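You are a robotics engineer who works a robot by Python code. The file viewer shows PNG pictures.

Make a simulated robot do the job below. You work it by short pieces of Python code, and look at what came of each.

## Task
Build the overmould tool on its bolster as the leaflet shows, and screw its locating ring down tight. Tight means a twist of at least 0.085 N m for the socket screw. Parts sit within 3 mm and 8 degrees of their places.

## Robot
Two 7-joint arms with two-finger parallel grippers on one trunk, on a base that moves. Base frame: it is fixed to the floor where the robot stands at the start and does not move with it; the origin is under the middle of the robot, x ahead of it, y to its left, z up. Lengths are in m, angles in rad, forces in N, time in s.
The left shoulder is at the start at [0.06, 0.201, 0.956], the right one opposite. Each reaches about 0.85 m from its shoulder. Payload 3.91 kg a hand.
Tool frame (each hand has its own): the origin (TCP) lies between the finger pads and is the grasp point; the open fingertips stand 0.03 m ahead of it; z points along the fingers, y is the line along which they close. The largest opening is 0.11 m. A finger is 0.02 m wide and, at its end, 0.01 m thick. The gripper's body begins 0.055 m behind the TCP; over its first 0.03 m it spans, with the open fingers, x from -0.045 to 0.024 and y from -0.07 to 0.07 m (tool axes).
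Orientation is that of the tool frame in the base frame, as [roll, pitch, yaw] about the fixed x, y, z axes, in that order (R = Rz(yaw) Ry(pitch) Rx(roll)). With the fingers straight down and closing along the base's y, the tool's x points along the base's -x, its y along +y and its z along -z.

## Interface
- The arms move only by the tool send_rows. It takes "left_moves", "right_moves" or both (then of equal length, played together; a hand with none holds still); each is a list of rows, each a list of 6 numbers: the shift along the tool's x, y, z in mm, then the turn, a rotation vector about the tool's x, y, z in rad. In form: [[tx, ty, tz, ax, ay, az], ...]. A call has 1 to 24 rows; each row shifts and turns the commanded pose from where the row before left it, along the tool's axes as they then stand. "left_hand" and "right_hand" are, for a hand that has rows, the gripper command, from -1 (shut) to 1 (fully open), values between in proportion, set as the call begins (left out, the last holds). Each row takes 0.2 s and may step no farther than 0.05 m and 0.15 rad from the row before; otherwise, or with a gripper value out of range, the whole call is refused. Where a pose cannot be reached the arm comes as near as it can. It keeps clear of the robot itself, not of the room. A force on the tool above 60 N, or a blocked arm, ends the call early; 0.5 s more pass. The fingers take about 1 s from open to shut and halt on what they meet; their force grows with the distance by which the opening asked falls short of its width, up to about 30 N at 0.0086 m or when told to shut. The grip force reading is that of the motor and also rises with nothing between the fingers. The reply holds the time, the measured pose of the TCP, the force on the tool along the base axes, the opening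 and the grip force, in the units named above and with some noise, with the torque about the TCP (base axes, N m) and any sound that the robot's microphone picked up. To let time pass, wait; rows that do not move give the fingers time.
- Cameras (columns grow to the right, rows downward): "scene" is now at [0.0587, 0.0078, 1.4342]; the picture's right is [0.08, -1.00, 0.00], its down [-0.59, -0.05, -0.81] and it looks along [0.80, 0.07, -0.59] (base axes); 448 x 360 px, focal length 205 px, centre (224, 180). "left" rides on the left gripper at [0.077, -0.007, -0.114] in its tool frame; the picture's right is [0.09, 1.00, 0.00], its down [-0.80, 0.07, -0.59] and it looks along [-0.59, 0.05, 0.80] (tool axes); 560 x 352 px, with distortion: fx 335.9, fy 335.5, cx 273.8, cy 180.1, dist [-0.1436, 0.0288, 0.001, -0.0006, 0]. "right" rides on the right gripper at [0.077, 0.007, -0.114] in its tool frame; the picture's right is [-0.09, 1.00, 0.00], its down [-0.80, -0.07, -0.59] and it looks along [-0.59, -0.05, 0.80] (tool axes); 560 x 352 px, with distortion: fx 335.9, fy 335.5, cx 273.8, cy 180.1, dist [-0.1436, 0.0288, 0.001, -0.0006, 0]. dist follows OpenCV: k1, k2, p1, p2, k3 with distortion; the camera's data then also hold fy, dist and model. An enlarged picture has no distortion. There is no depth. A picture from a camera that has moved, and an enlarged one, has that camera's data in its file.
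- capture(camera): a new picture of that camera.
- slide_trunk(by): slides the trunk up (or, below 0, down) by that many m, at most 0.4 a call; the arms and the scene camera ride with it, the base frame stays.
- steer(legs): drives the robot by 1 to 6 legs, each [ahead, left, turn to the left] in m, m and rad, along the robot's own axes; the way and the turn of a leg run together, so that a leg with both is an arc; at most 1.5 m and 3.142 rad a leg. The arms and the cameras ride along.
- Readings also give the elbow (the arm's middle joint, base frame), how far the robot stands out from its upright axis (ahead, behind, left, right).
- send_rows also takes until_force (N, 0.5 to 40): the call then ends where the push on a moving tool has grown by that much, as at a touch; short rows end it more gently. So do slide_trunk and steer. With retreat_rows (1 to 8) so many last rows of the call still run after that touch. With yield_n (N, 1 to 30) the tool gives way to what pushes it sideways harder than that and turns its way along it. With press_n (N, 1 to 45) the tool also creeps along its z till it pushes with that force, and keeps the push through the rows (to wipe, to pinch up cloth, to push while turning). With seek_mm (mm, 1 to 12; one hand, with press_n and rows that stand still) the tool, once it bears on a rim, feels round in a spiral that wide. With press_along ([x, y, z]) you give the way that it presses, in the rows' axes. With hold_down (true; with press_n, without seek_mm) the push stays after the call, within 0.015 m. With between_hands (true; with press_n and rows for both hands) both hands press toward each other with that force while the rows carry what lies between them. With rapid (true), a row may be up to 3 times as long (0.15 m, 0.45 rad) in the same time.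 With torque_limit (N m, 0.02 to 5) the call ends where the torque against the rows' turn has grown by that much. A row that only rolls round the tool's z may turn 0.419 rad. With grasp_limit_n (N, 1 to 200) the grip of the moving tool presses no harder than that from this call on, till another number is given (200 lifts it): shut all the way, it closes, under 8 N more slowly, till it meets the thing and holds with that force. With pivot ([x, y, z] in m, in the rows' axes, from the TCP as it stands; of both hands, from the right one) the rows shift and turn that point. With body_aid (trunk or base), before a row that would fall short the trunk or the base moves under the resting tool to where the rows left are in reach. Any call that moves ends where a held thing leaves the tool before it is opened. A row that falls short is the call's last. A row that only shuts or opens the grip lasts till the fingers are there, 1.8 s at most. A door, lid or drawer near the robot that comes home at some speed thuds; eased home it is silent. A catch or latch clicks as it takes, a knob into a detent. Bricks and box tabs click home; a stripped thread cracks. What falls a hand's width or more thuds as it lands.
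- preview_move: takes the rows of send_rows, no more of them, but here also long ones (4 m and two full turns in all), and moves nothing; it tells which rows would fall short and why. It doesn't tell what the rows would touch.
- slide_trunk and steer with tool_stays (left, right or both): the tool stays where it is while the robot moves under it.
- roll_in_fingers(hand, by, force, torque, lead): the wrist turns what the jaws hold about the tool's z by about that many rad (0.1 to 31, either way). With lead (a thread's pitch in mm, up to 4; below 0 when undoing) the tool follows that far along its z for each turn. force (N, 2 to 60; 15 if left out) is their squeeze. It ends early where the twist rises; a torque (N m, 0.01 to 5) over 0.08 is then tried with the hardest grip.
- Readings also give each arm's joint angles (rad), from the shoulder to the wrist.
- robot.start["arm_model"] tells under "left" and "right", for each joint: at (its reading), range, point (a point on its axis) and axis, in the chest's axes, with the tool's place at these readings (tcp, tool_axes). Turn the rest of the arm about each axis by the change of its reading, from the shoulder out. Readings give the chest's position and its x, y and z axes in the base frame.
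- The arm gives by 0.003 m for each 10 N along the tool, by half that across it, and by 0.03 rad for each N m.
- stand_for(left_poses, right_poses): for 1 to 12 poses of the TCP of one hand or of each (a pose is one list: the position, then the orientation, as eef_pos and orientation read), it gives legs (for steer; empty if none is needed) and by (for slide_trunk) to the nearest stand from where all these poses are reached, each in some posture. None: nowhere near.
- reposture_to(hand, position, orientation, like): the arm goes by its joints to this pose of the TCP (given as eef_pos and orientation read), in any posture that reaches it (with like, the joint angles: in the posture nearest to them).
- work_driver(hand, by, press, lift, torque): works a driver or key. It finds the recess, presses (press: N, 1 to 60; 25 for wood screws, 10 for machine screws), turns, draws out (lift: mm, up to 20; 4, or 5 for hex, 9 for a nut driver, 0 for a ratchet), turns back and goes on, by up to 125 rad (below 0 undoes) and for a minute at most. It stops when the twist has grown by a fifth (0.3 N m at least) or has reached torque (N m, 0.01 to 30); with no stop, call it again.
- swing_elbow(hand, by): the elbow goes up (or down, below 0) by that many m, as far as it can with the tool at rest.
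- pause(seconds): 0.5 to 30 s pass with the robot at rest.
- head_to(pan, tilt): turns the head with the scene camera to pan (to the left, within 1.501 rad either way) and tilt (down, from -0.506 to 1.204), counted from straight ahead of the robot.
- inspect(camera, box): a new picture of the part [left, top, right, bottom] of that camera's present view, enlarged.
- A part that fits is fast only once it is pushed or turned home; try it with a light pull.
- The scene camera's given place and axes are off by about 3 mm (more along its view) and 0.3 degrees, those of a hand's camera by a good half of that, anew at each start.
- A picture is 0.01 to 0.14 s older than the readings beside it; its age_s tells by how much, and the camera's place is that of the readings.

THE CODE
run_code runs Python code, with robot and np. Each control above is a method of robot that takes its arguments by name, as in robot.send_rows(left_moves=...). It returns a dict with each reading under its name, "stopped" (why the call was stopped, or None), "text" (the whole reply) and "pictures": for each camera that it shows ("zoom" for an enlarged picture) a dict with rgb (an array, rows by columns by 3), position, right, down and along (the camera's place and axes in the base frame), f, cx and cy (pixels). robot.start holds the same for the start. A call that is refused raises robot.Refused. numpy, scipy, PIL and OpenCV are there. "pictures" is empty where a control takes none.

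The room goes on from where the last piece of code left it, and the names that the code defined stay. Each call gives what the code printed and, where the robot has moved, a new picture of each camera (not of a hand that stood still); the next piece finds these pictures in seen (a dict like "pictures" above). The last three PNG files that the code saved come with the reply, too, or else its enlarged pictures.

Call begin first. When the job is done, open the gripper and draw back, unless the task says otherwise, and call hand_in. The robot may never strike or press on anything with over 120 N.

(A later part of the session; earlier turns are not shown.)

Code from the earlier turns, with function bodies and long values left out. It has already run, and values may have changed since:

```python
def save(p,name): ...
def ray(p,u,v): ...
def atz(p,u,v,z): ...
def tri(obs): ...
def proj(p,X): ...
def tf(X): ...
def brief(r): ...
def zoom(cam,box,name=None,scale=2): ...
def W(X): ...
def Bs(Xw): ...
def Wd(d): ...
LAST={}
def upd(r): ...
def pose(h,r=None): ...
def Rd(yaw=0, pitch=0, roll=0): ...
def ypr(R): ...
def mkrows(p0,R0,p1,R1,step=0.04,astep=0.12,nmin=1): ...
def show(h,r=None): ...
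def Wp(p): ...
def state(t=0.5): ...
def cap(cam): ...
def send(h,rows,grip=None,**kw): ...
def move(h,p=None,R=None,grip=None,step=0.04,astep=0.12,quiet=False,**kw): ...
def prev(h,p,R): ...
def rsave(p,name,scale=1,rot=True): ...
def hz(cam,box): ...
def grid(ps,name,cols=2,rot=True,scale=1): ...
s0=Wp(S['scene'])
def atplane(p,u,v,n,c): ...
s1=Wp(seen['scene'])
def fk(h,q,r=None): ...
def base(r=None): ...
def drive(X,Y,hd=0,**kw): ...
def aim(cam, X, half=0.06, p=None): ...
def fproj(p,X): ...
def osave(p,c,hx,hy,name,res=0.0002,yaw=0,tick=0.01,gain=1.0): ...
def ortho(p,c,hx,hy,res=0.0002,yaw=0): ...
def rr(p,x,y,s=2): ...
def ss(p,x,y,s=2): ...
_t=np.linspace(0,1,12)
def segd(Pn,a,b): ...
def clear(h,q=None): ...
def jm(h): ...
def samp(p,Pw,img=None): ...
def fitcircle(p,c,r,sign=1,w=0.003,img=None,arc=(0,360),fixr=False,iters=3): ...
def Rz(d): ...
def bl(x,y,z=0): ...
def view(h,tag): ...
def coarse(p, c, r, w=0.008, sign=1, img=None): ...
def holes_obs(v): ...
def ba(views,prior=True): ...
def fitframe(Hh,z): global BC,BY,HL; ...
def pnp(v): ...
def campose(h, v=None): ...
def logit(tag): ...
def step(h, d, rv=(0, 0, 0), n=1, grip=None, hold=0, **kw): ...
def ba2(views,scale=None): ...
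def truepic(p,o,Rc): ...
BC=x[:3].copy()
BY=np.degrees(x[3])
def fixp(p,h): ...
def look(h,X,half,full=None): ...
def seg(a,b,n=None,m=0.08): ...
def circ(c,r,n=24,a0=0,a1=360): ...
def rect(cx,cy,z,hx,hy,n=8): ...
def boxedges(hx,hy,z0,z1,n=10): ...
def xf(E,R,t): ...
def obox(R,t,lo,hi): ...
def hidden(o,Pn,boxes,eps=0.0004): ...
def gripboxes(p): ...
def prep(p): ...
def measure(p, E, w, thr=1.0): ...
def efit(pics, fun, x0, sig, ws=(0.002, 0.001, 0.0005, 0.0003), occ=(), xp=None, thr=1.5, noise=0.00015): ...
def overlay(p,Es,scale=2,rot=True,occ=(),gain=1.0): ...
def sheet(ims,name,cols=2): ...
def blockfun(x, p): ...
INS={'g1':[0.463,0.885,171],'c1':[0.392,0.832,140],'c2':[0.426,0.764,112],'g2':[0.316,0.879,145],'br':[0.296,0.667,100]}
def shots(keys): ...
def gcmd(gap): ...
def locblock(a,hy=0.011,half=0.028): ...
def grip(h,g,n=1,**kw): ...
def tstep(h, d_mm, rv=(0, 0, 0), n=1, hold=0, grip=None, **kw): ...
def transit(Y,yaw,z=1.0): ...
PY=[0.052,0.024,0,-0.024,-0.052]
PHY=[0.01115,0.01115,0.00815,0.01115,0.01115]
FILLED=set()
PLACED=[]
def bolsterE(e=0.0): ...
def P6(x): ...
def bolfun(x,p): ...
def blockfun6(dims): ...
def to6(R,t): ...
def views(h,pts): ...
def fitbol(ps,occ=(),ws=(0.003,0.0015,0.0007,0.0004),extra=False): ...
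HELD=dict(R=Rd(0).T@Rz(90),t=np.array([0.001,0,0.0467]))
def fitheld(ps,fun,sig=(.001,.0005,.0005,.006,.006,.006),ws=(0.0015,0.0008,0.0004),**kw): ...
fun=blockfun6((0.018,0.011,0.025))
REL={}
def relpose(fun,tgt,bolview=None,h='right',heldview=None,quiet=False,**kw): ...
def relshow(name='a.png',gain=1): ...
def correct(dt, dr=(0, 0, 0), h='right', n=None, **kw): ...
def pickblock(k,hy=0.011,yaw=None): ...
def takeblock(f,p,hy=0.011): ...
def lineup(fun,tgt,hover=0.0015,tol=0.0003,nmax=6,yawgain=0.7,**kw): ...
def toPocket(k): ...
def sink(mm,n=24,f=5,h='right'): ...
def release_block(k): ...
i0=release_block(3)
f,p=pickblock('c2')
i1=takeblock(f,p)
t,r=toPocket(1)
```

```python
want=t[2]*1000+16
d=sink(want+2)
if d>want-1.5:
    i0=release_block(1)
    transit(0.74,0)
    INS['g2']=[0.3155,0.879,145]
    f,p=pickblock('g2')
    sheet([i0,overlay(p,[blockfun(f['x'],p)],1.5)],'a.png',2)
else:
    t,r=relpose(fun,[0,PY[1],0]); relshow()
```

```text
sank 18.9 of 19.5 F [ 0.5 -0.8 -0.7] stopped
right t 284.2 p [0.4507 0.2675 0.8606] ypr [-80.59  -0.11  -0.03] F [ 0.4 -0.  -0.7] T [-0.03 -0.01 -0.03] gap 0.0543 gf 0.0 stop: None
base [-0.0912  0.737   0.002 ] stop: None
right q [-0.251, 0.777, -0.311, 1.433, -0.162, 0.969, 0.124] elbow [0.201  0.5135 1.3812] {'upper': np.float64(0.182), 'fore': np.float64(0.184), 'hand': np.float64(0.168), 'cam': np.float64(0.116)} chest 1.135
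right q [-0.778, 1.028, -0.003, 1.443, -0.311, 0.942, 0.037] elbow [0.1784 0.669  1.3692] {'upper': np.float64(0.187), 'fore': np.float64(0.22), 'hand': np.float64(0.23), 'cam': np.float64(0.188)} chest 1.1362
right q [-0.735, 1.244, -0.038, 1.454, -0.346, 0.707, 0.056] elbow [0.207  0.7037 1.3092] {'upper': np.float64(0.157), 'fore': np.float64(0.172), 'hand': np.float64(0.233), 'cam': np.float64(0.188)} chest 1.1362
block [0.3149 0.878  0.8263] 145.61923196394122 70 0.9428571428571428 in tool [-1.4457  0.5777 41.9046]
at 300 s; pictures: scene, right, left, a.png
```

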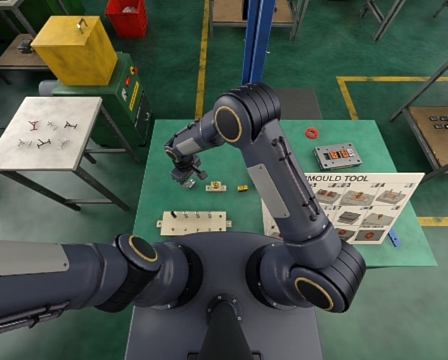

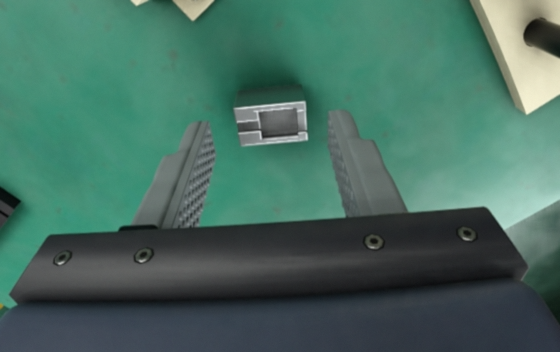

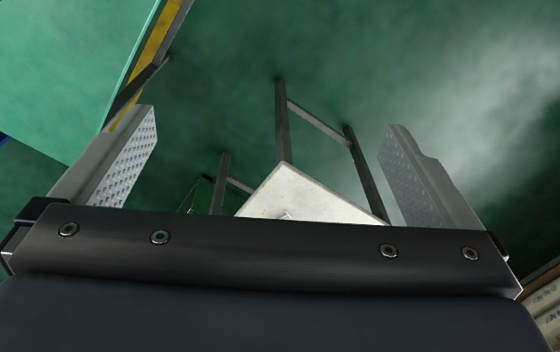

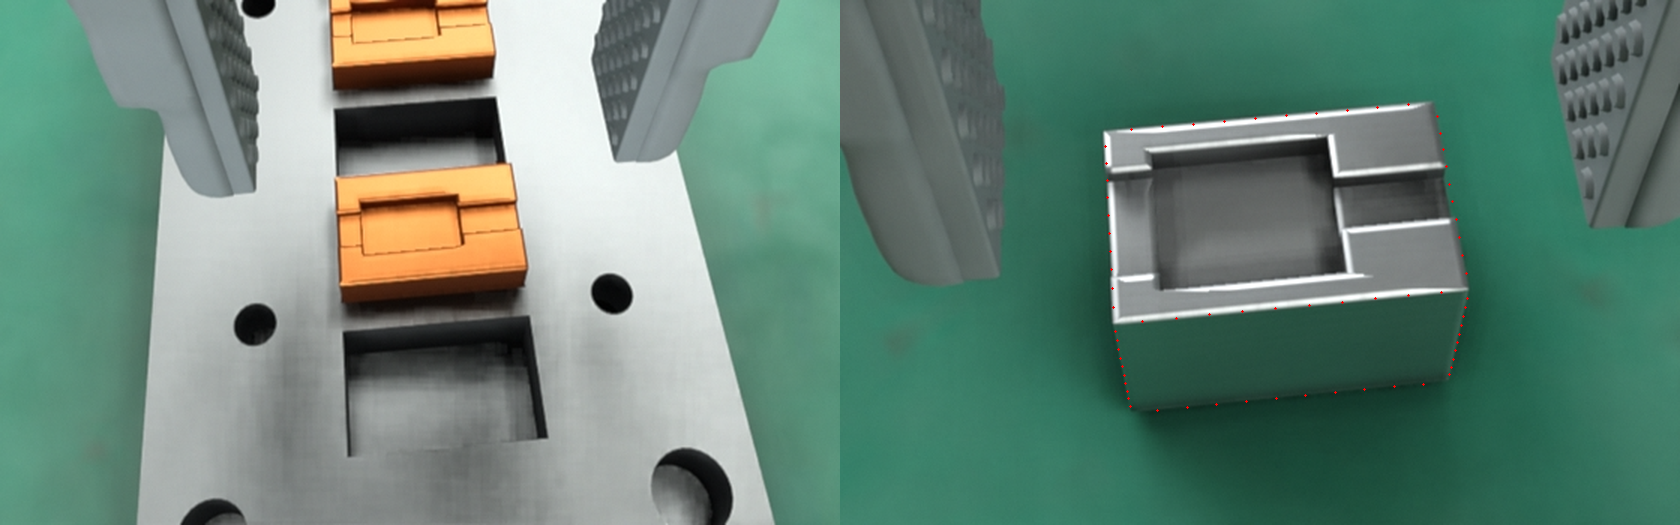

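```python
i1=takeblock(f,p)
sA=aim('scene',[0.25,0.62,0.95],0.14)
t,r=toPocket(0)
sB=aim('scene',[0.25,0.62,0.95],0.14)
relshow()
grid([sA,sB],'b.png',2,rot=False,scale=2)
```

```text
right t 301.7 p [0.3156 0.8779 0.8478] ypr [55.32 -0.23  0.21] F [ 0.3  0.  -0.1] T [-0.01 -0.   -0.01] gap 0.0543 gf 0.1 stop: None
right t 303.1 p [0.3155 0.8783 0.8478] ypr [55.32 -0.29  0.21] F [0.6 0.7 1.5] T [ 0.04 -0.03 -0.01] gap 0.0353 gf 29.9 stop: None
block [0.3148 0.8778 0.8258] 145.67661565761733 46 0.9782608695652174 in tool [ 0.3101  0.1659 21.6226]
right t 304.9 p [0.3139 0.8795 0.9065] ypr [55.38 -0.34  0.26] F [-0.  -0.2 -1.2] T [-0.01  0.03  0.01] gap 0.0353 gf 30.1 stop: None
base [-0.0852  0.4721 -0.001 ] stop: None
right q [-0.222, 0.777, -0.29, 1.424, -0.178, 0.967, 0.115] elbow [0.2048 0.2389 1.3816] {'upper': np.float64(0.178), 'fore': np.float64(0.187), 'hand': np.float64(0.176), 'cam': np.float64(0.123)} chest 1.1354
right q [-0.421, 0.979, -0.597, 1.531, 0.195, 0.747, 1.318] elbow [0.2324 0.3129 1.3484] {'upper': np.float64(0.162), 'fore': np.float64(0.135), 'hand': np.float64(0.106), 'cam': np.float64(0.161)} chest 1.1354
off mm [-0.54  0.01 39.95] deg [-0.84 -0.03  0.31] | held [ 0.3  -0.18 46.99] 70 0.93 | bol [-0.5  0.7 -1.2] 191 0.77 F [-0.3  0.6 -2. ]
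off mm [0.81 0.59 5.03] deg [ 0.12  0.13 -0.2 ] | held [ 0.29  0.08 47.27] 59 0.93 | bol [0.1 0.2 0. ] 129 0.82 F [ 0.2 -0.5 -0.6]
off mm [-0.15 -0.46  3.42] deg [-0.21  0.15 -0.3 ] | held [ 0.09  0.28 47.35] 60 0.85 | bol [ 0.4  0.8 -0.3] 125 0.78 F [ 0.2  0.3 -0.7]
off mm [-0.16  0.1   1.28] deg [-0.28  0.16  0.17] | held [ 0.32 -0.19 47.43] 69 0.97 | bol [-0.3  1.2 -1. ] 124 0.75 F [-0.7 -0.1 -2. ]
at 321 s; pictures: scene, right, left, a.png, b.png
```

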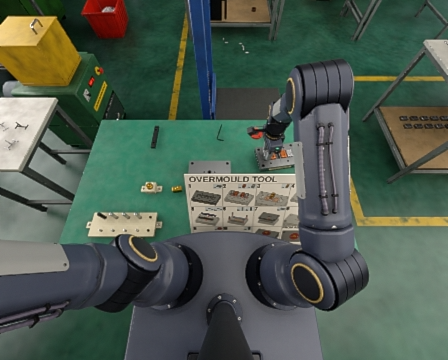

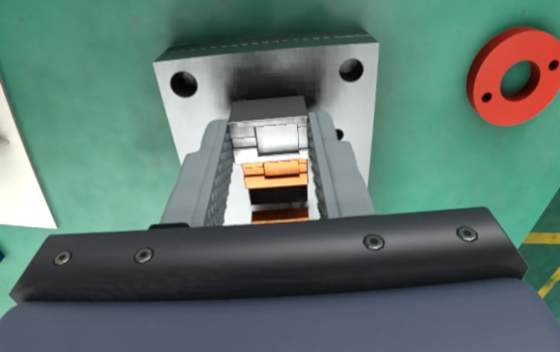

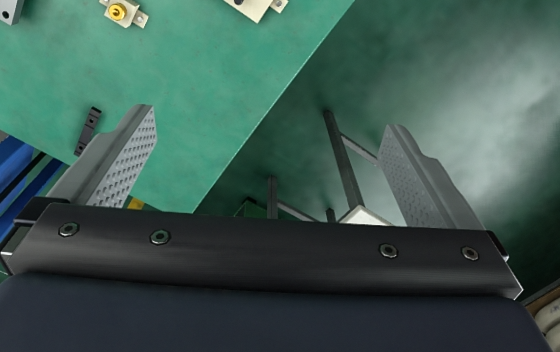

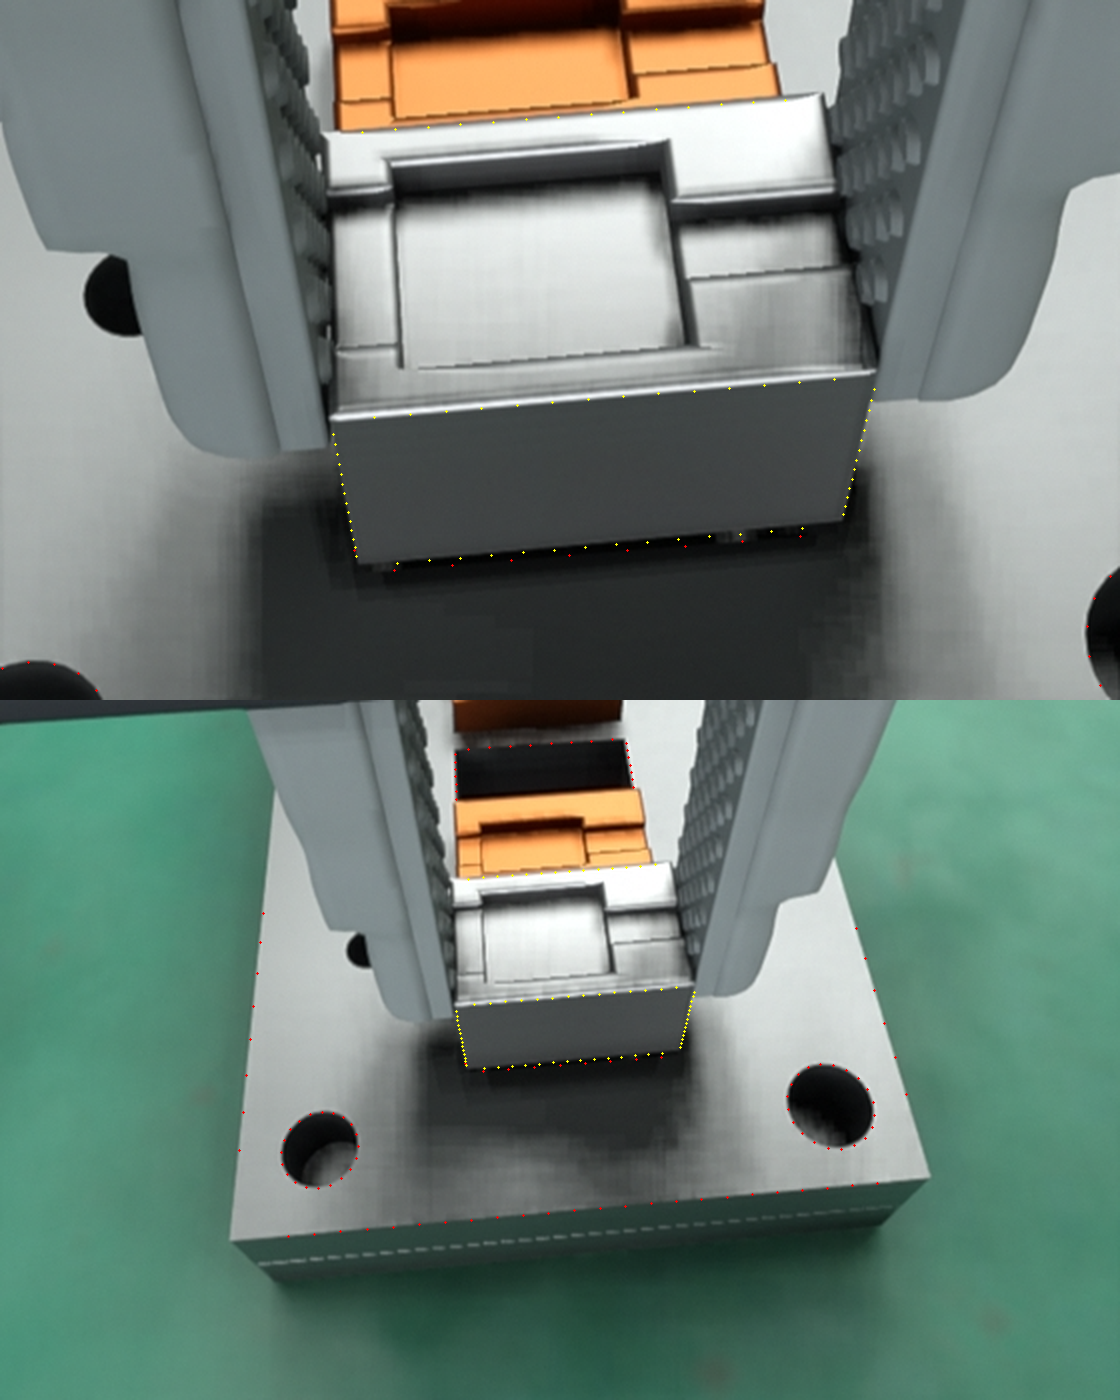

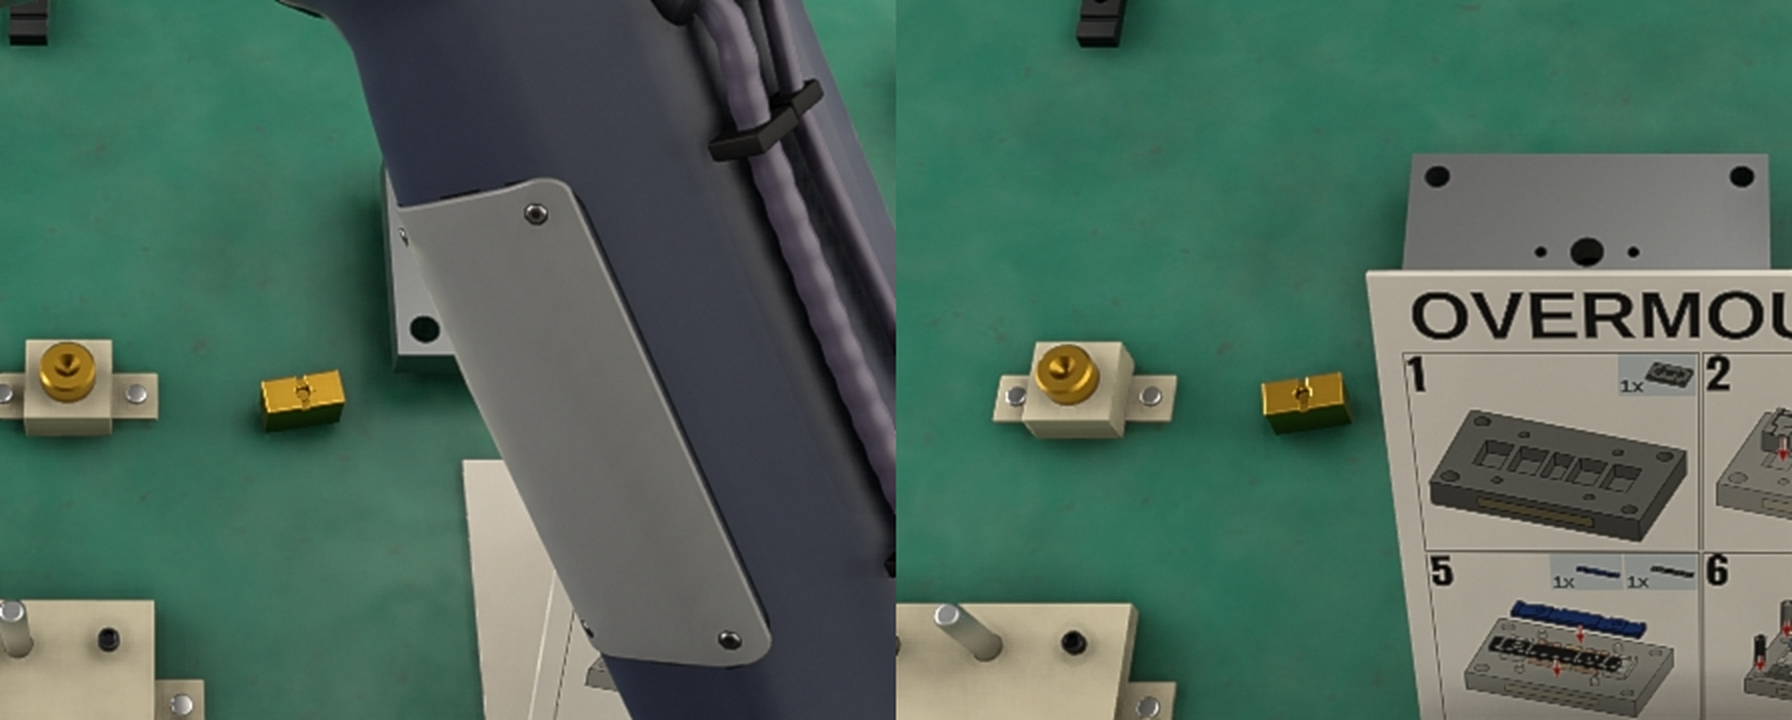

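```python
want=t[2]*1000+16
d=sink(want+2)
if d>want-1.5:
    i0=release_block(0)
    transit(0.79,0)
    move('right',[0.40,0.74,1.12],Rd(10,0)); jm('right')
    print(atz(sA,463/2,461/2,0.803))
    Y0=atz(sA,463/2,461/2,0.803)[1]
    print(atplane(sB,(1367-896)/2,271/2,[0,1,0],Y0),tri([(sB,(1367-896)/2,271/2),(s0,151,138.5),(s1,181,94.5)]))
    i0.save('a.png')
else:
    t,r=relpose(fun,[0,PY[0],0]); relshow()
```

```text
sank 15.8 of 19.3 F [ 0.2 -0.6 -0.4] stopped
right t 328.6 p [0.4446 0.2926 0.8626] ypr [-80.59  -0.17   0.02] F [-1.3  0.8 -0.9] T [ 0.01 -0.01  0.01] gap 0.0545 gf 0.2 stop: None
base [-0.0872  0.7597  0.006 ] stop: stopped in leg 1: the robot was blocked (the scanner: something stands in the base's way); the commanded pose is now the measured one
right q [-0.237, 0.768, -0.302, 1.443, -0.168, 0.965, 0.115] elbow [0.2033 0.5243 1.3842] {'upper': np.float64(0.182), 'fore': np.float64(0.185), 'hand': np.float64(0.169), 'cam': np.float64(0.118)} chest 1.1367
right t 344.9 p [0.4    0.7395 1.1203] ypr [10.05  0.11 -0.21] F [-0.5  0.8  0.5] T [-0.01  0.02 -0.02] gap 0.0545 gf 0.1 stop: None
right q [-0.641, 0.677, -0.216, 1.396, -0.192, 1.241, 0.367] elbow [0.1457 0.5875 1.4249] {'upper': np.float64(0.202), 'fore': np.float64(0.263), 'hand': np.float64(0.171), 'cam': np.float64(0.198)} chest 1.1367
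[0.2672 0.5889 0.803 ]
[0.2301 0.5889 1.0609] (array([0.2322, 0.5882, 1.0595]), [1.6, 0.7, 1.4])
at 345 s; pictures: scene, right, left, a.png
```

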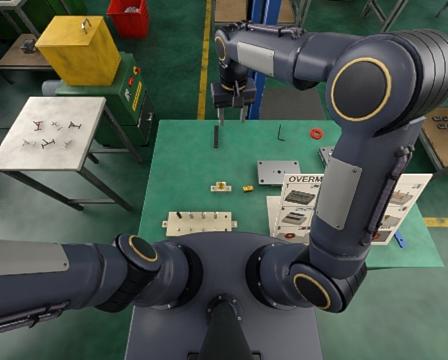

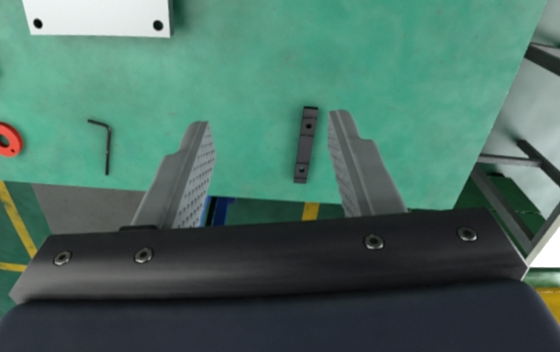

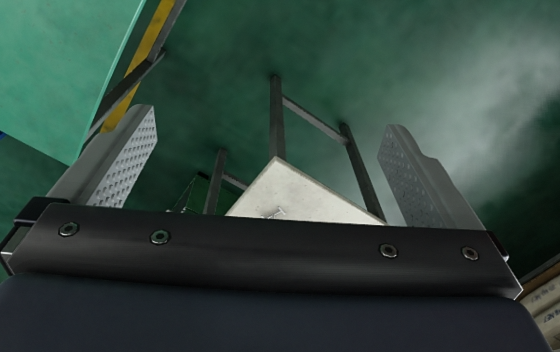

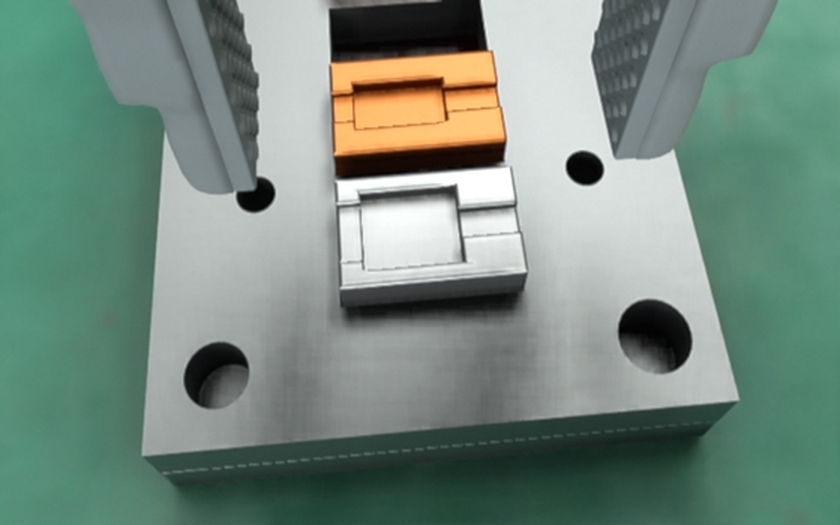

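```python
LEAF=np.array([[0.083+0.149*t,y,0.80+0.26*t] for t in _t for y in np.linspace(0.15,0.589,19)]+[[0.27-0.09*t,y,0.80+0.17*t] for t in _t for y in np.linspace(0.15,0.589,19)])
move('right',[0.36,0.72,1.0],Rd(10,-22)); jm('right'); state()
pA=look('right',[0.31,0.65,0.83],0.05); pA2=look('right',[0.38,0.57,0.84],0.11)
move('right',[0.32,0.74,0.98],Rd(-80,0)); jm('right'); state()
pB=look('right',[0.31,0.65,0.83],0.05); pB2=look('right',[0.38,0.57,0.84],0.11)
grid([pA,pB,pA2,pB2],'a.png',2,scale=1.5)
```

```text
right t 346.2 p [0.3585 0.7217 0.9974] ypr [ 10.05 -22.35   0.21] F [0.3 0.4 0.6] T [-0.04 -0.02 -0.01] gap 0.0545 gf 0.0 stop: None
right q [-0.483, 0.927, -0.18, 1.408, -0.091, 1.323, 0.283] elbow [0.2131 0.6081 1.367 ] {'upper': np.float64(0.171), 'fore': np.float64(0.191), 'hand': np.float64(0.137), 'cam': np.float64(0.142)} chest 1.1367
right t 350.0 p [0.3203 0.737  0.9806] ypr [-80.19  -0.     0.26] F [-0.2  0.3 -0.7] T [-0.01  0.03  0.  ] gap 0.0545 gf 0.1 stop: None
right q [-0.953, 0.84, -0.627, 1.847, 0.209, 0.733, 1.703] elbow [0.1183 0.6766 1.4173] {'upper': np.float64(0.197), 'fore': np.float64(0.153), 'hand': np.float64(0.093), 'cam': np.float64(0.204)} chest 1.1348
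at 350 s; pictures: scene, right, a.png
```

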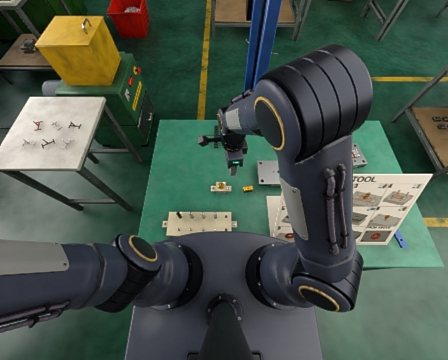

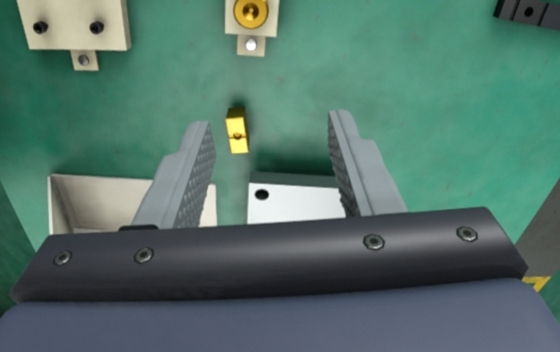

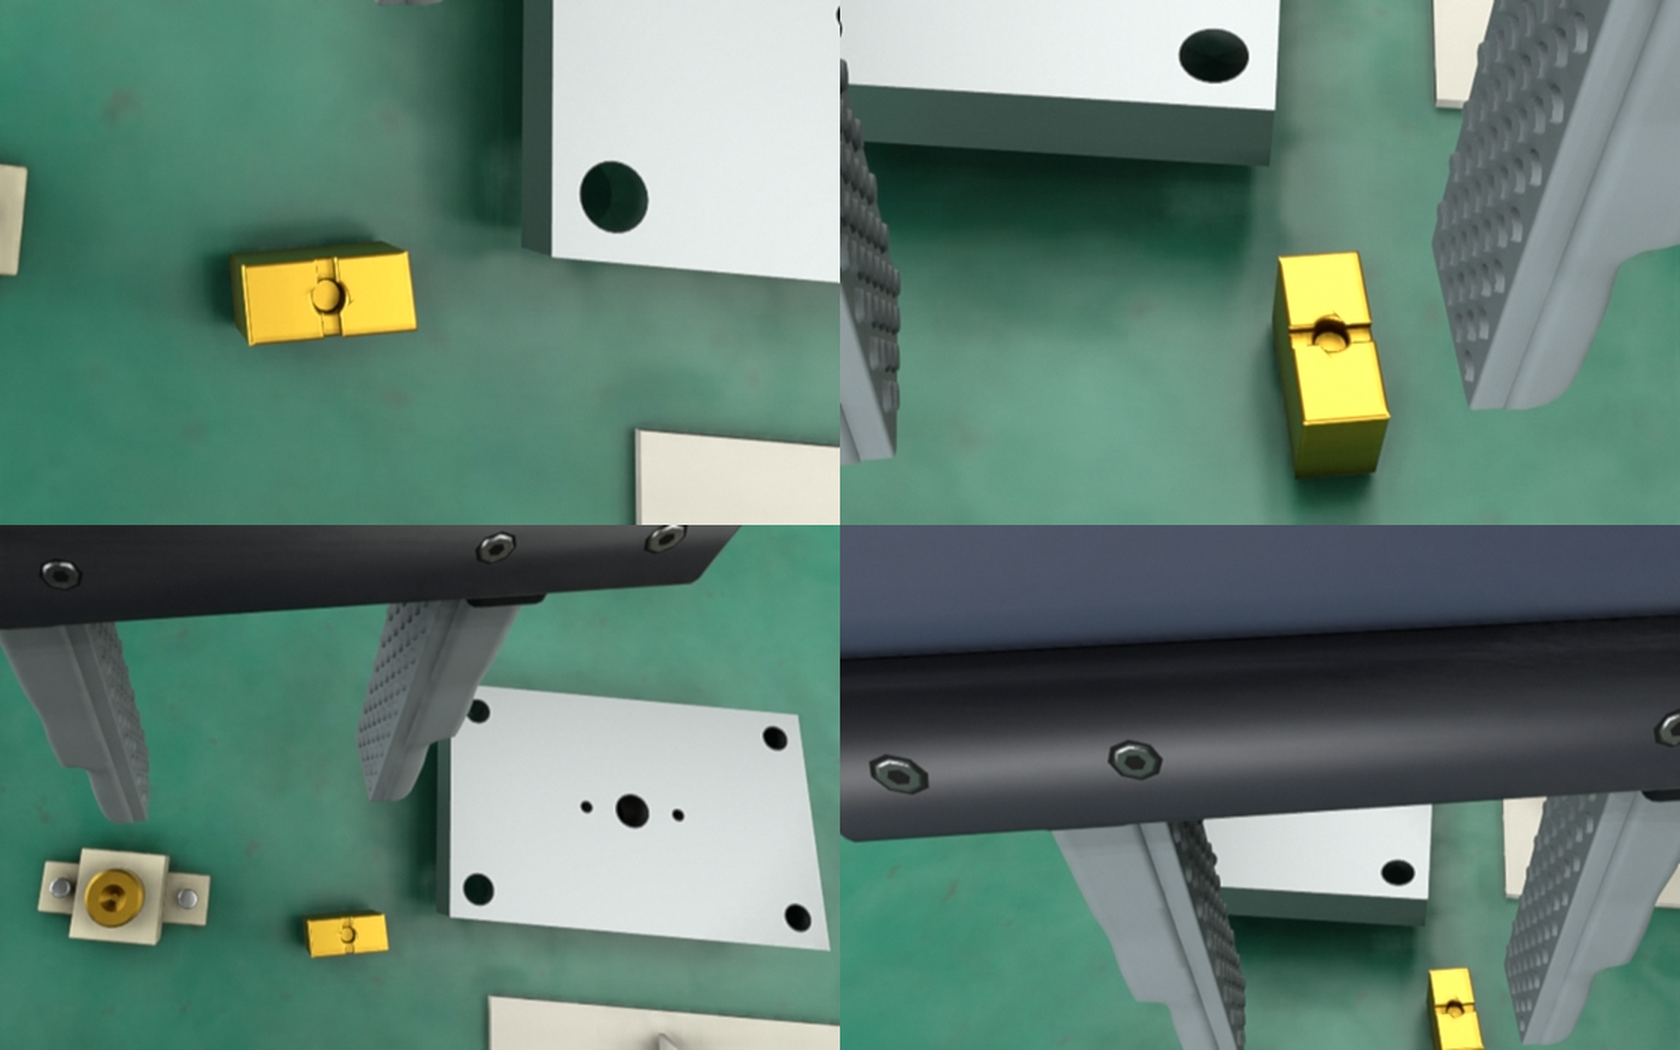

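```python
X1,e=tri([rr(pA,553,256,1.5),rr(pB,1275-840,109,1.5)]); print('plate corner top',X1,e)
print('bottom',tri([rr(pA,523,247,1.5),rr(pB,1269-840,165,1.5)]))
for xy in [(450,916),(829,950),(797,715),(632,811),(478,889),(797,917),(775,738),(586,807),(678,815)]:
    print(xy,atz(*rr(pA2,xy[0],xy[1]-525,1.5),X1[2]))
f=efit([pA,pB],blockfun,[0.296,0.667,0.826,np.radians(99),0.018,0.008,0.025],[.01,.01,.002,.2,.002,.002,.002],ws=(0.003,0.002,0.0015,0.001,0.0006))
print(f['x'],np.degrees(f['x'][3]),f['n'],f['inl'])
sheet([overlay(p,[blockfun(f['x'],p)],1.5) for p in (pA,pB)],'a.png')
```

```text
plate corner top [0.3095 0.6243 0.8415] [0.1, 0.1]
bottom (array([0.3096, 0.6241, 0.822 ]), [0.2, 0.2])
(450, 916) [0.3096 0.6246 0.8415]
(829, 950) [0.3104 0.4535 0.8415]
(797, 715) [0.4186 0.4541 0.8415]
(632, 811) [0.364  0.5393 0.8415]
(478, 889) [0.3223 0.612  0.8415]
(797, 917) [0.3233 0.4663 0.8415]
(775, 738) [0.4059 0.4665 0.8415]
(586, 807) [0.3638 0.561  0.8415]
(678, 815) [0.3642 0.5175 0.8415]
[0.2963 0.6676 0.8297 1.7284 0.0178 0.0077 0.0234] 99.03019462249972 175 0.6342857142857142
at 350 s; pictures: a.png
```

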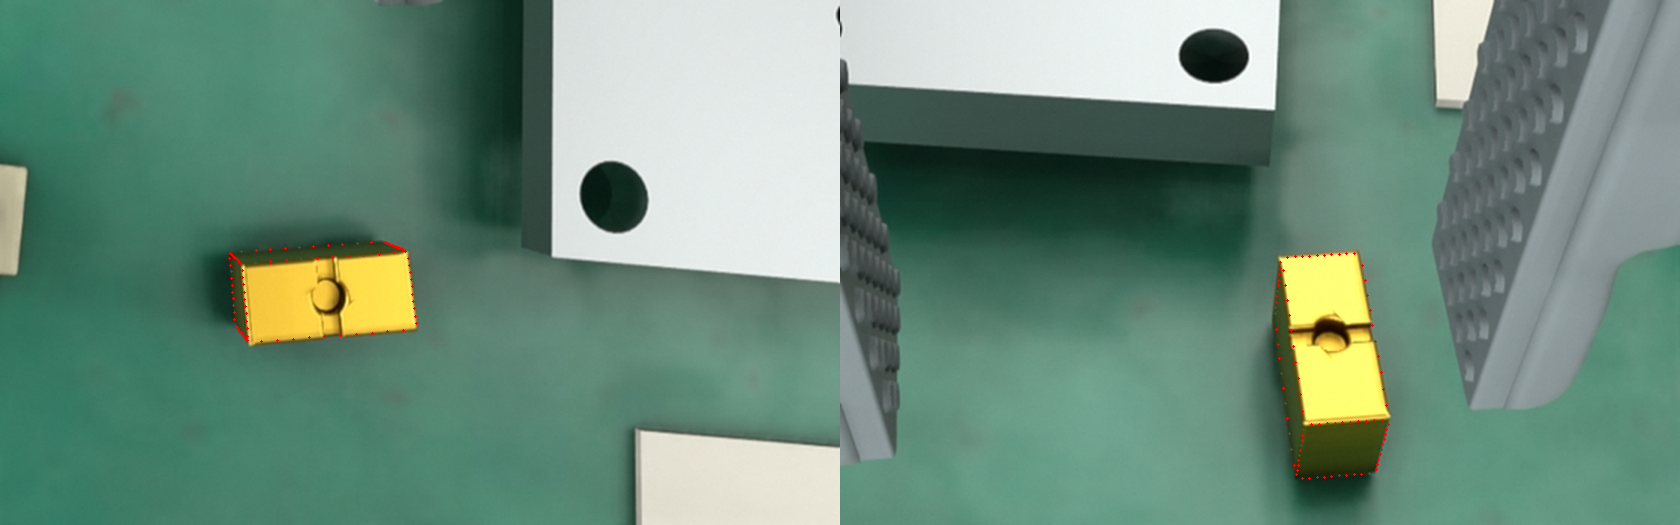

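```python
INS['br']=[0.2963,0.667,99]
move('right',[0.32,0.74,0.98],Rd(9,0),grip=gcmd(0.045)); jm('right')
for pos in ([0.2963,0.70,0.95],[0.2963,0.667,0.92],[0.2963,0.667,0.885]):
    move('right',pos,Rd(9,0),step=0.012,until_force=6); jm('right')
    if min(clear('right').values())<0.025 or LAST['stopped']: break
state(); f,p=locblock(INS['br'],0.008,0.035); overlay(p,[blockfun(f['x'],p)],2).save('a.png')
```

```text
right t 353.6 p [0.3205 0.7408 0.9817] ypr [ 9.19 -0.11 -0.03] F [ 0.6  0.  -0.6] T [-0.01  0.01 -0.02] gap 0.0456 gf 0.0 stop: None
right q [-0.668, 0.756, -0.232, 1.84, -0.223, 0.742, 0.51] elbow [0.1548 0.6088 1.4165] {'upper': np.float64(0.193), 'fore': np.float64(0.154), 'hand': np.float64(0.083), 'cam': np.float64(0.108)} chest 1.1348
right t 356.2 p [0.2958 0.7    0.9483] ypr [ 9.08 -0.23 -0.03] F [-0.2 -0.6 -0.6] T [-0.01 -0.01 -0.01] gap 0.0456 gf 0.0 stop: None
right q [-0.618, 0.738, -0.267, 2.0, -0.262, 0.579, 0.485] elbow [0.1565 0.5966 1.4139] {'upper': np.float64(0.192), 'fore': np.float64(0.098), 'hand': np.float64(0.045), 'cam': np.float64(0.064)} chest 1.1348
right t 358.4 p [0.2965 0.6669 0.9185] ypr [ 9.08  0.34 -0.26] F [-0.2 -0.4 -0.3] T [-0.    0.03 -0.03] gap 0.0456 gf 0.1 stop: None
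right q [-0.534, 0.777, -0.295, 2.047, -0.297, 0.461, 0.431] elbow [0.1788 0.5902 1.4048] {'upper': np.float64(0.186), 'fore': np.float64(0.058), 'hand': np.float64(0.05), 'cam': np.float64(0.031)} chest 1.1348
right t 360.3 p [0.2952 0.6666 0.8843] ypr [9.02 0.17 0.26] F [-0.2 -0.1  0.6] T [-0.    0.01 -0.03] gap 0.0456 gf 0.0 stop: None
right q [-0.501, 0.873, -0.295, 2.039, -0.3, 0.365, 0.429] elbow [0.2018 0.6027 1.3829] {'upper': np.float64(0.176), 'fore': np.float64(0.043), 'hand': np.float64(0.049), 'cam': np.float64(0.032)} chest 1.1348
block [0.2957 0.6648 0.8261] 99.67425533083407 70 0.9714285714285714 in tool [ 1.1001 -2.593  59.7247]
at 361 s; pictures: scene, right, a.png
```

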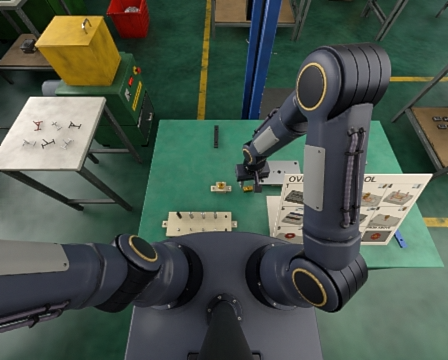

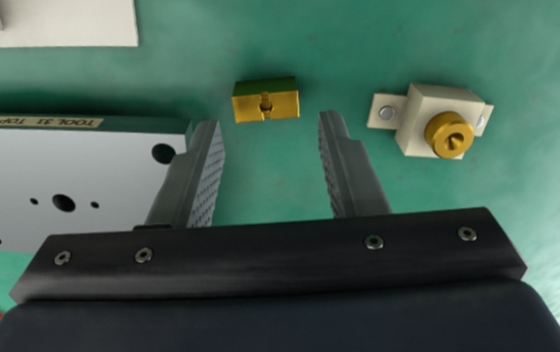

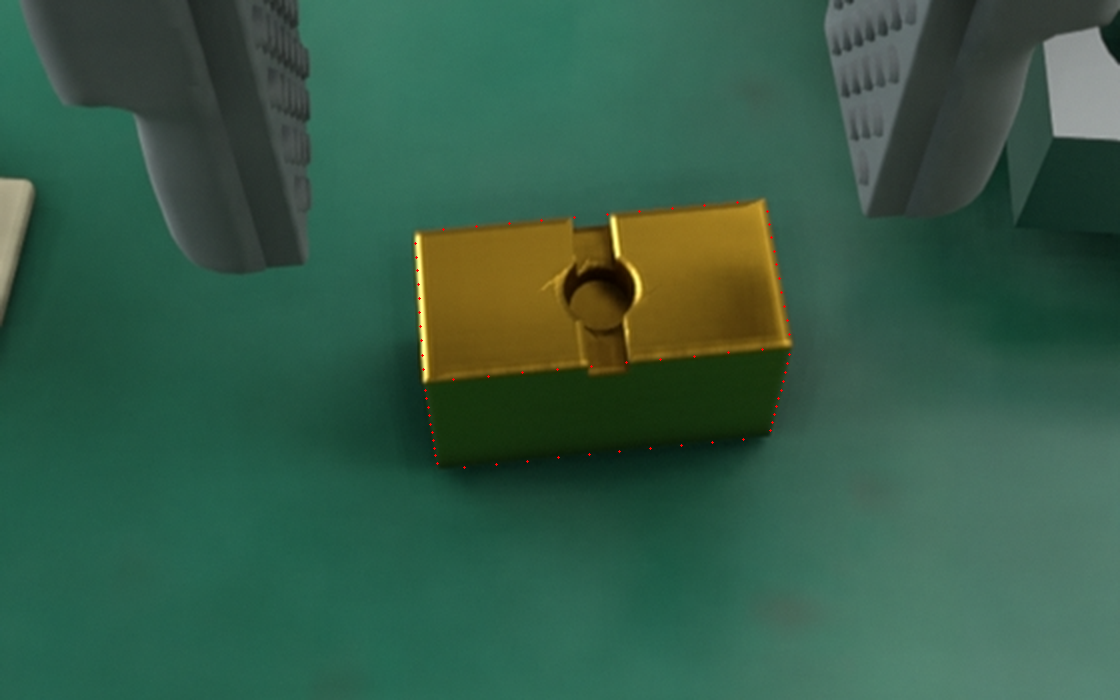

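```python
tstep('right',[1.0,-1.8,15],[0,0,-0.5],n=4,until_force=5); state(); jm('right')
f,p=locblock([0.2957,0.6648,99.6],0.008)
d=p['tR'].T@(f['x'][:3]-p['tp'])*1000
r=tstep('right',[d[0],d[1]+0.5,d[2]-22.2],n=12,until_force=4); show('right'); jm('right')
if not r['stopped']:
    grip('right',-1)
    f2,p2=locblock([0.2957,0.6648,99.6],0.008); HELD['t']=p2['tR'].T@(f2['x'][:3]-p2['tp'])+[0,0,0.025]
    overlay(p2,[blockfun(f2['x'],p2)],2).save('a.png')
    step('right',[0,0.005,0.03],n=4); step('right',[0.03,0.045,0.03],n=4); state(); show('right'); jm('right')
```

```text
right q [-0.487, 0.918, -0.297, 2.035, -0.305, 0.323, 0.426] elbow [0.2095 0.6062 1.3722] {'upper': np.float64(0.171), 'fore': np.float64(0.037), 'hand': np.float64(0.043), 'cam': np.float64(0.033)} chest 1.1348
block [0.2959 0.6647 0.8261] 99.64094722378408 70 0.8571428571428571 in tool [-0.5814 -0.3554 44.8401]
right t 365.2 p [0.297  0.6647 0.8479] ypr [9.53 0.23 0.26] F [-0.   0.6  0. ] T [-0.02  0.    0.  ] gap 0.0456 gf 0.0 stop: None
right q [-0.471, 0.988, -0.302, 2.018, -0.307, 0.267, 0.428] elbow [0.2256 0.6134 1.3556] {'upper': np.float64(0.162), 'fore': np.float64(0.032), 'hand': np.float64(0.038), 'cam': np.float64(0.035)} chest 1.1348
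right t 366.9 p [0.2974 0.6649 0.8482] ypr [ 9.53 -0.    0.55] F [0.2 0.6 1.5] T [-0.   -0.02  0.02] gap 0.0354 gf 29.8 stop: None
block [0.2969 0.6656 0.826 ] 99.39529002354915 39 0.8717948717948718 in tool [-0.0652  0.0466 22.2498]
right t 369.8 p [0.3263 0.7175 0.9086] ypr [ 9.53 -0.    0.55] F [0.4 0.4 0. ] T [-0.02  0.01  0.01] gap 0.0354 gf 30.0 stop: None
right q [-0.56, 0.895, -0.243, 1.88, -0.25, 0.527, 0.459] elbow [0.1959 0.6173 1.3797] {'upper': np.float64(0.177), 'fore': np.float64(0.101), 'hand': np.float64(0.094), 'cam': np.float64(0.082)} chest 1.1348
at 370 s; pictures: scene, right, a.png
```

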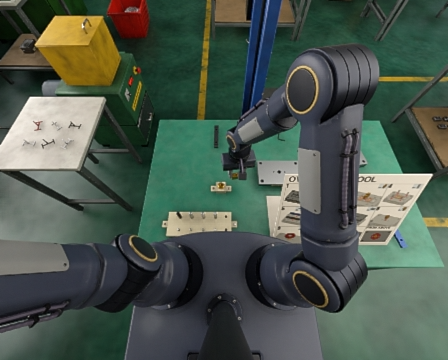

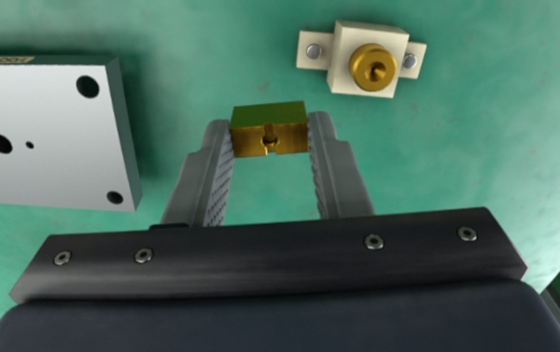

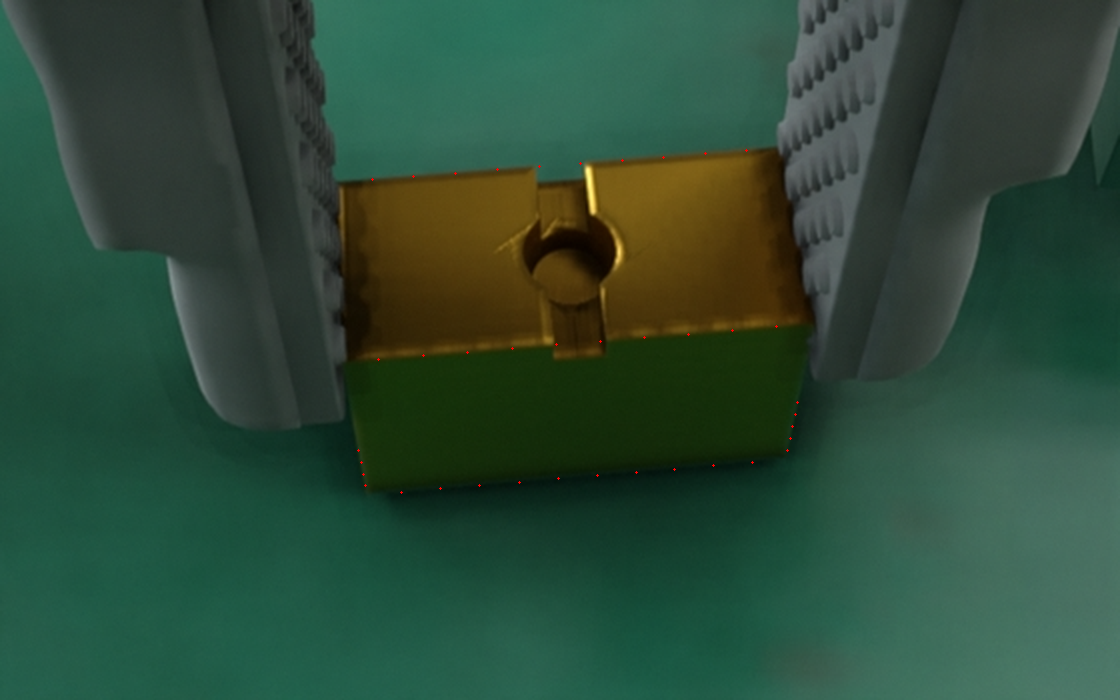

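```python
move('right',[0.44,0.72,1.0],Rd(5,0))
fun=blockfun6((0.018,0.008,0.025))
transit(0.47,0)
move('right',bl(0,0,0.047+0.04),Rd(BY-90,0),quiet=True); jm('right')
t,r=lineup(fun,[0,0,0],occ=[obox(Rz(BY),BC,lo,hi) for lo,hi in PLACED]); relshow()
```

```text
right t 371.1 p [0.4396 0.7184 1.0012] ypr [ 5.18 -0.   -0.09] F [ 1.3  0.4 -0.7] T [ 0.02 -0.01  0.01] gap 0.0354 gf 30.1 stop: None
base [-0.0887  0.4655  0.    ] stop: None
right q [-0.216, 0.764, -0.267, 1.445, -0.209, 0.962, 0.15] elbow [0.197  0.2292 1.3813] {'upper': np.float64(0.178), 'fore': np.float64(0.185), 'hand': np.float64(0.173), 'cam': np.float64(0.12)} chest 1.1349
right q [-0.3, 0.958, -0.567, 1.471, 0.154, 0.778, 1.25] elbow [0.2354 0.277  1.3483] {'upper': np.float64(0.156), 'fore': np.float64(0.143), 'hand': np.float64(0.119), 'cam': np.float64(0.175)} chest 1.1349
off mm [ 0.27 -0.48 40.46] deg [-0.48  0.01  0.16] | held [ 0.03  0.14 47.41] 55 0.95 | bol [ 1.1  0.1 -0.8] 124 0.9 F [ 0.4  0.3 -1.2]
off mm [-0.3   0.37  4.64] deg [-0.46  0.02  0.13] | held [ 0.09  0.13 47.37] 53 0.96 | bol [-0.2  1.   0.6] 85 0.79 F [ 1.   0.7 -0.4]
off mm [-0.56 -0.34  3.25] deg [-0.48  0.03  0.07] | held [ 0.24  0.27 47.36] 54 0.89 | bol [-0.6  0.7 -0.2] 89 0.81 F [-0.5  0.  -0.5]
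off mm [0.41 0.5  0.9 ] deg [0.46 0.03 0.1 ] | held [ 0.71  0.14 47.71] 54 0.96 | bol [0.8 1.  0.2] 81 0.78 F [-0.2  1.3 -1.5]
off mm [ 0.16 -0.03  2.25] deg [-0.4   0.02  0.06] | held [ 0.18  0.2  47.34] 56 0.89 | bol [ 0.4  0.1 -0.7] 81 0.81 F [ 0.4 -0.5 -1.1]
at 387 s; pictures: scene, right, left, a.png
```

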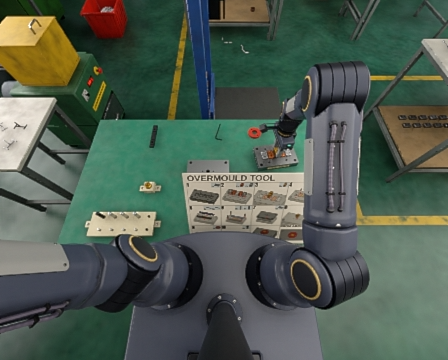

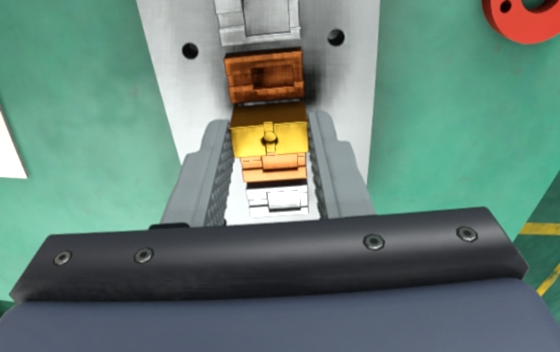

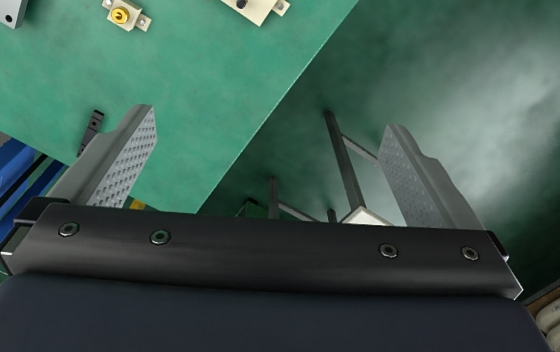

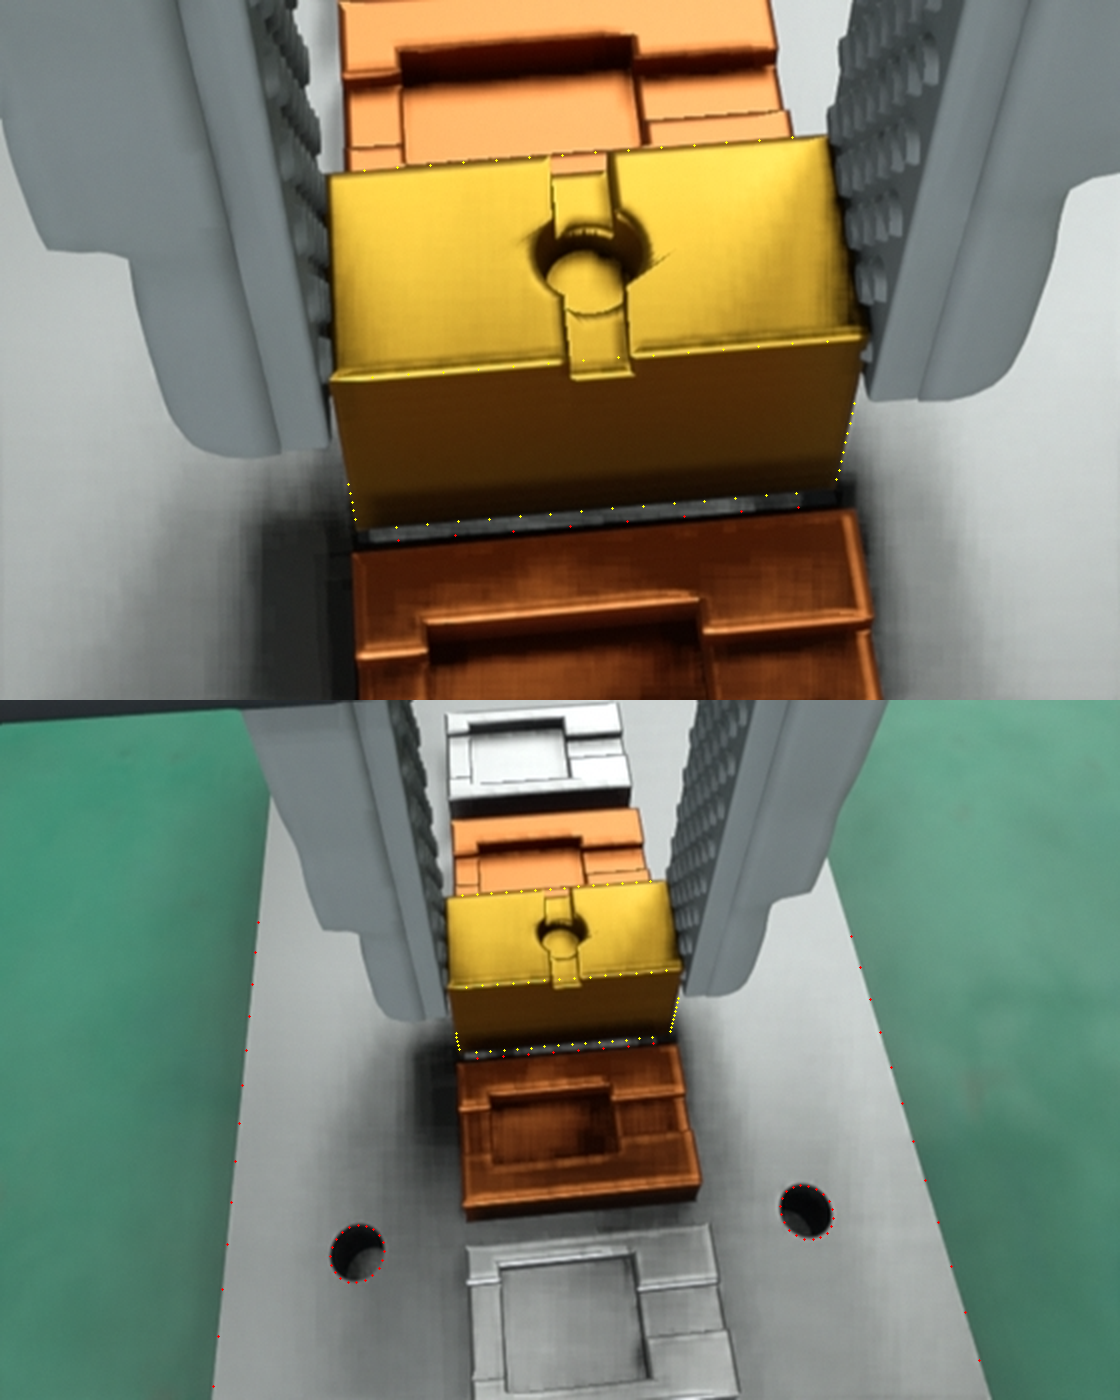

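```python
want=t[2]*1000+16
d=sink(want+2)
if d>want-2:
    i0=release_block(2)
    move('right',bl(-0.015,0,0.10),Rd(BY,0)); state()
    ps=views('right',[(bl(0,0,0.005),0.055)]); fb=fitbol(ps); Rb,tb=P6(fb['x']); print((tb-BC)*1000,np.degrees(fb['x'][3:]),fb['inl'])
    Es=[bolfun(fb['x'],None),(xf(np.vstack([rect(0,PY[k],0.009,0.018,PHY[k]-0.00015) for k in range(5)]),Rb,tb),[])]
    overlay(ps[0],Es,2.5).save('a.png')
else:
    t,r=relpose(fun,[0,0,0]); relshow()
```

```text
sank 17.0 of 20.2 F [ 0.6 -2.1 -1.2] stopped
right t 394.4 p [0.4537 0.2435 0.8637] ypr [-80.71  -0.23   0.03] F [-0.3 -0.4 -0.8] T [-0.02 -0.01  0.05] gap 0.0541 gf 0.1 stop: None
right t 399.4 p [0.4397 0.241  0.9315] ypr [ 9.36  0.29 -0.15] F [-0.2 -0.7 -1.2] T [-0.01 -0.04 -0.03] gap 0.0541 gf 0.1 stop: None
[-0.5349  0.5101 -0.5347] [ 0.0234 -0.0533  9.3946] 0.7654320987654321
at 400 s; pictures: scene, right, a.png
```

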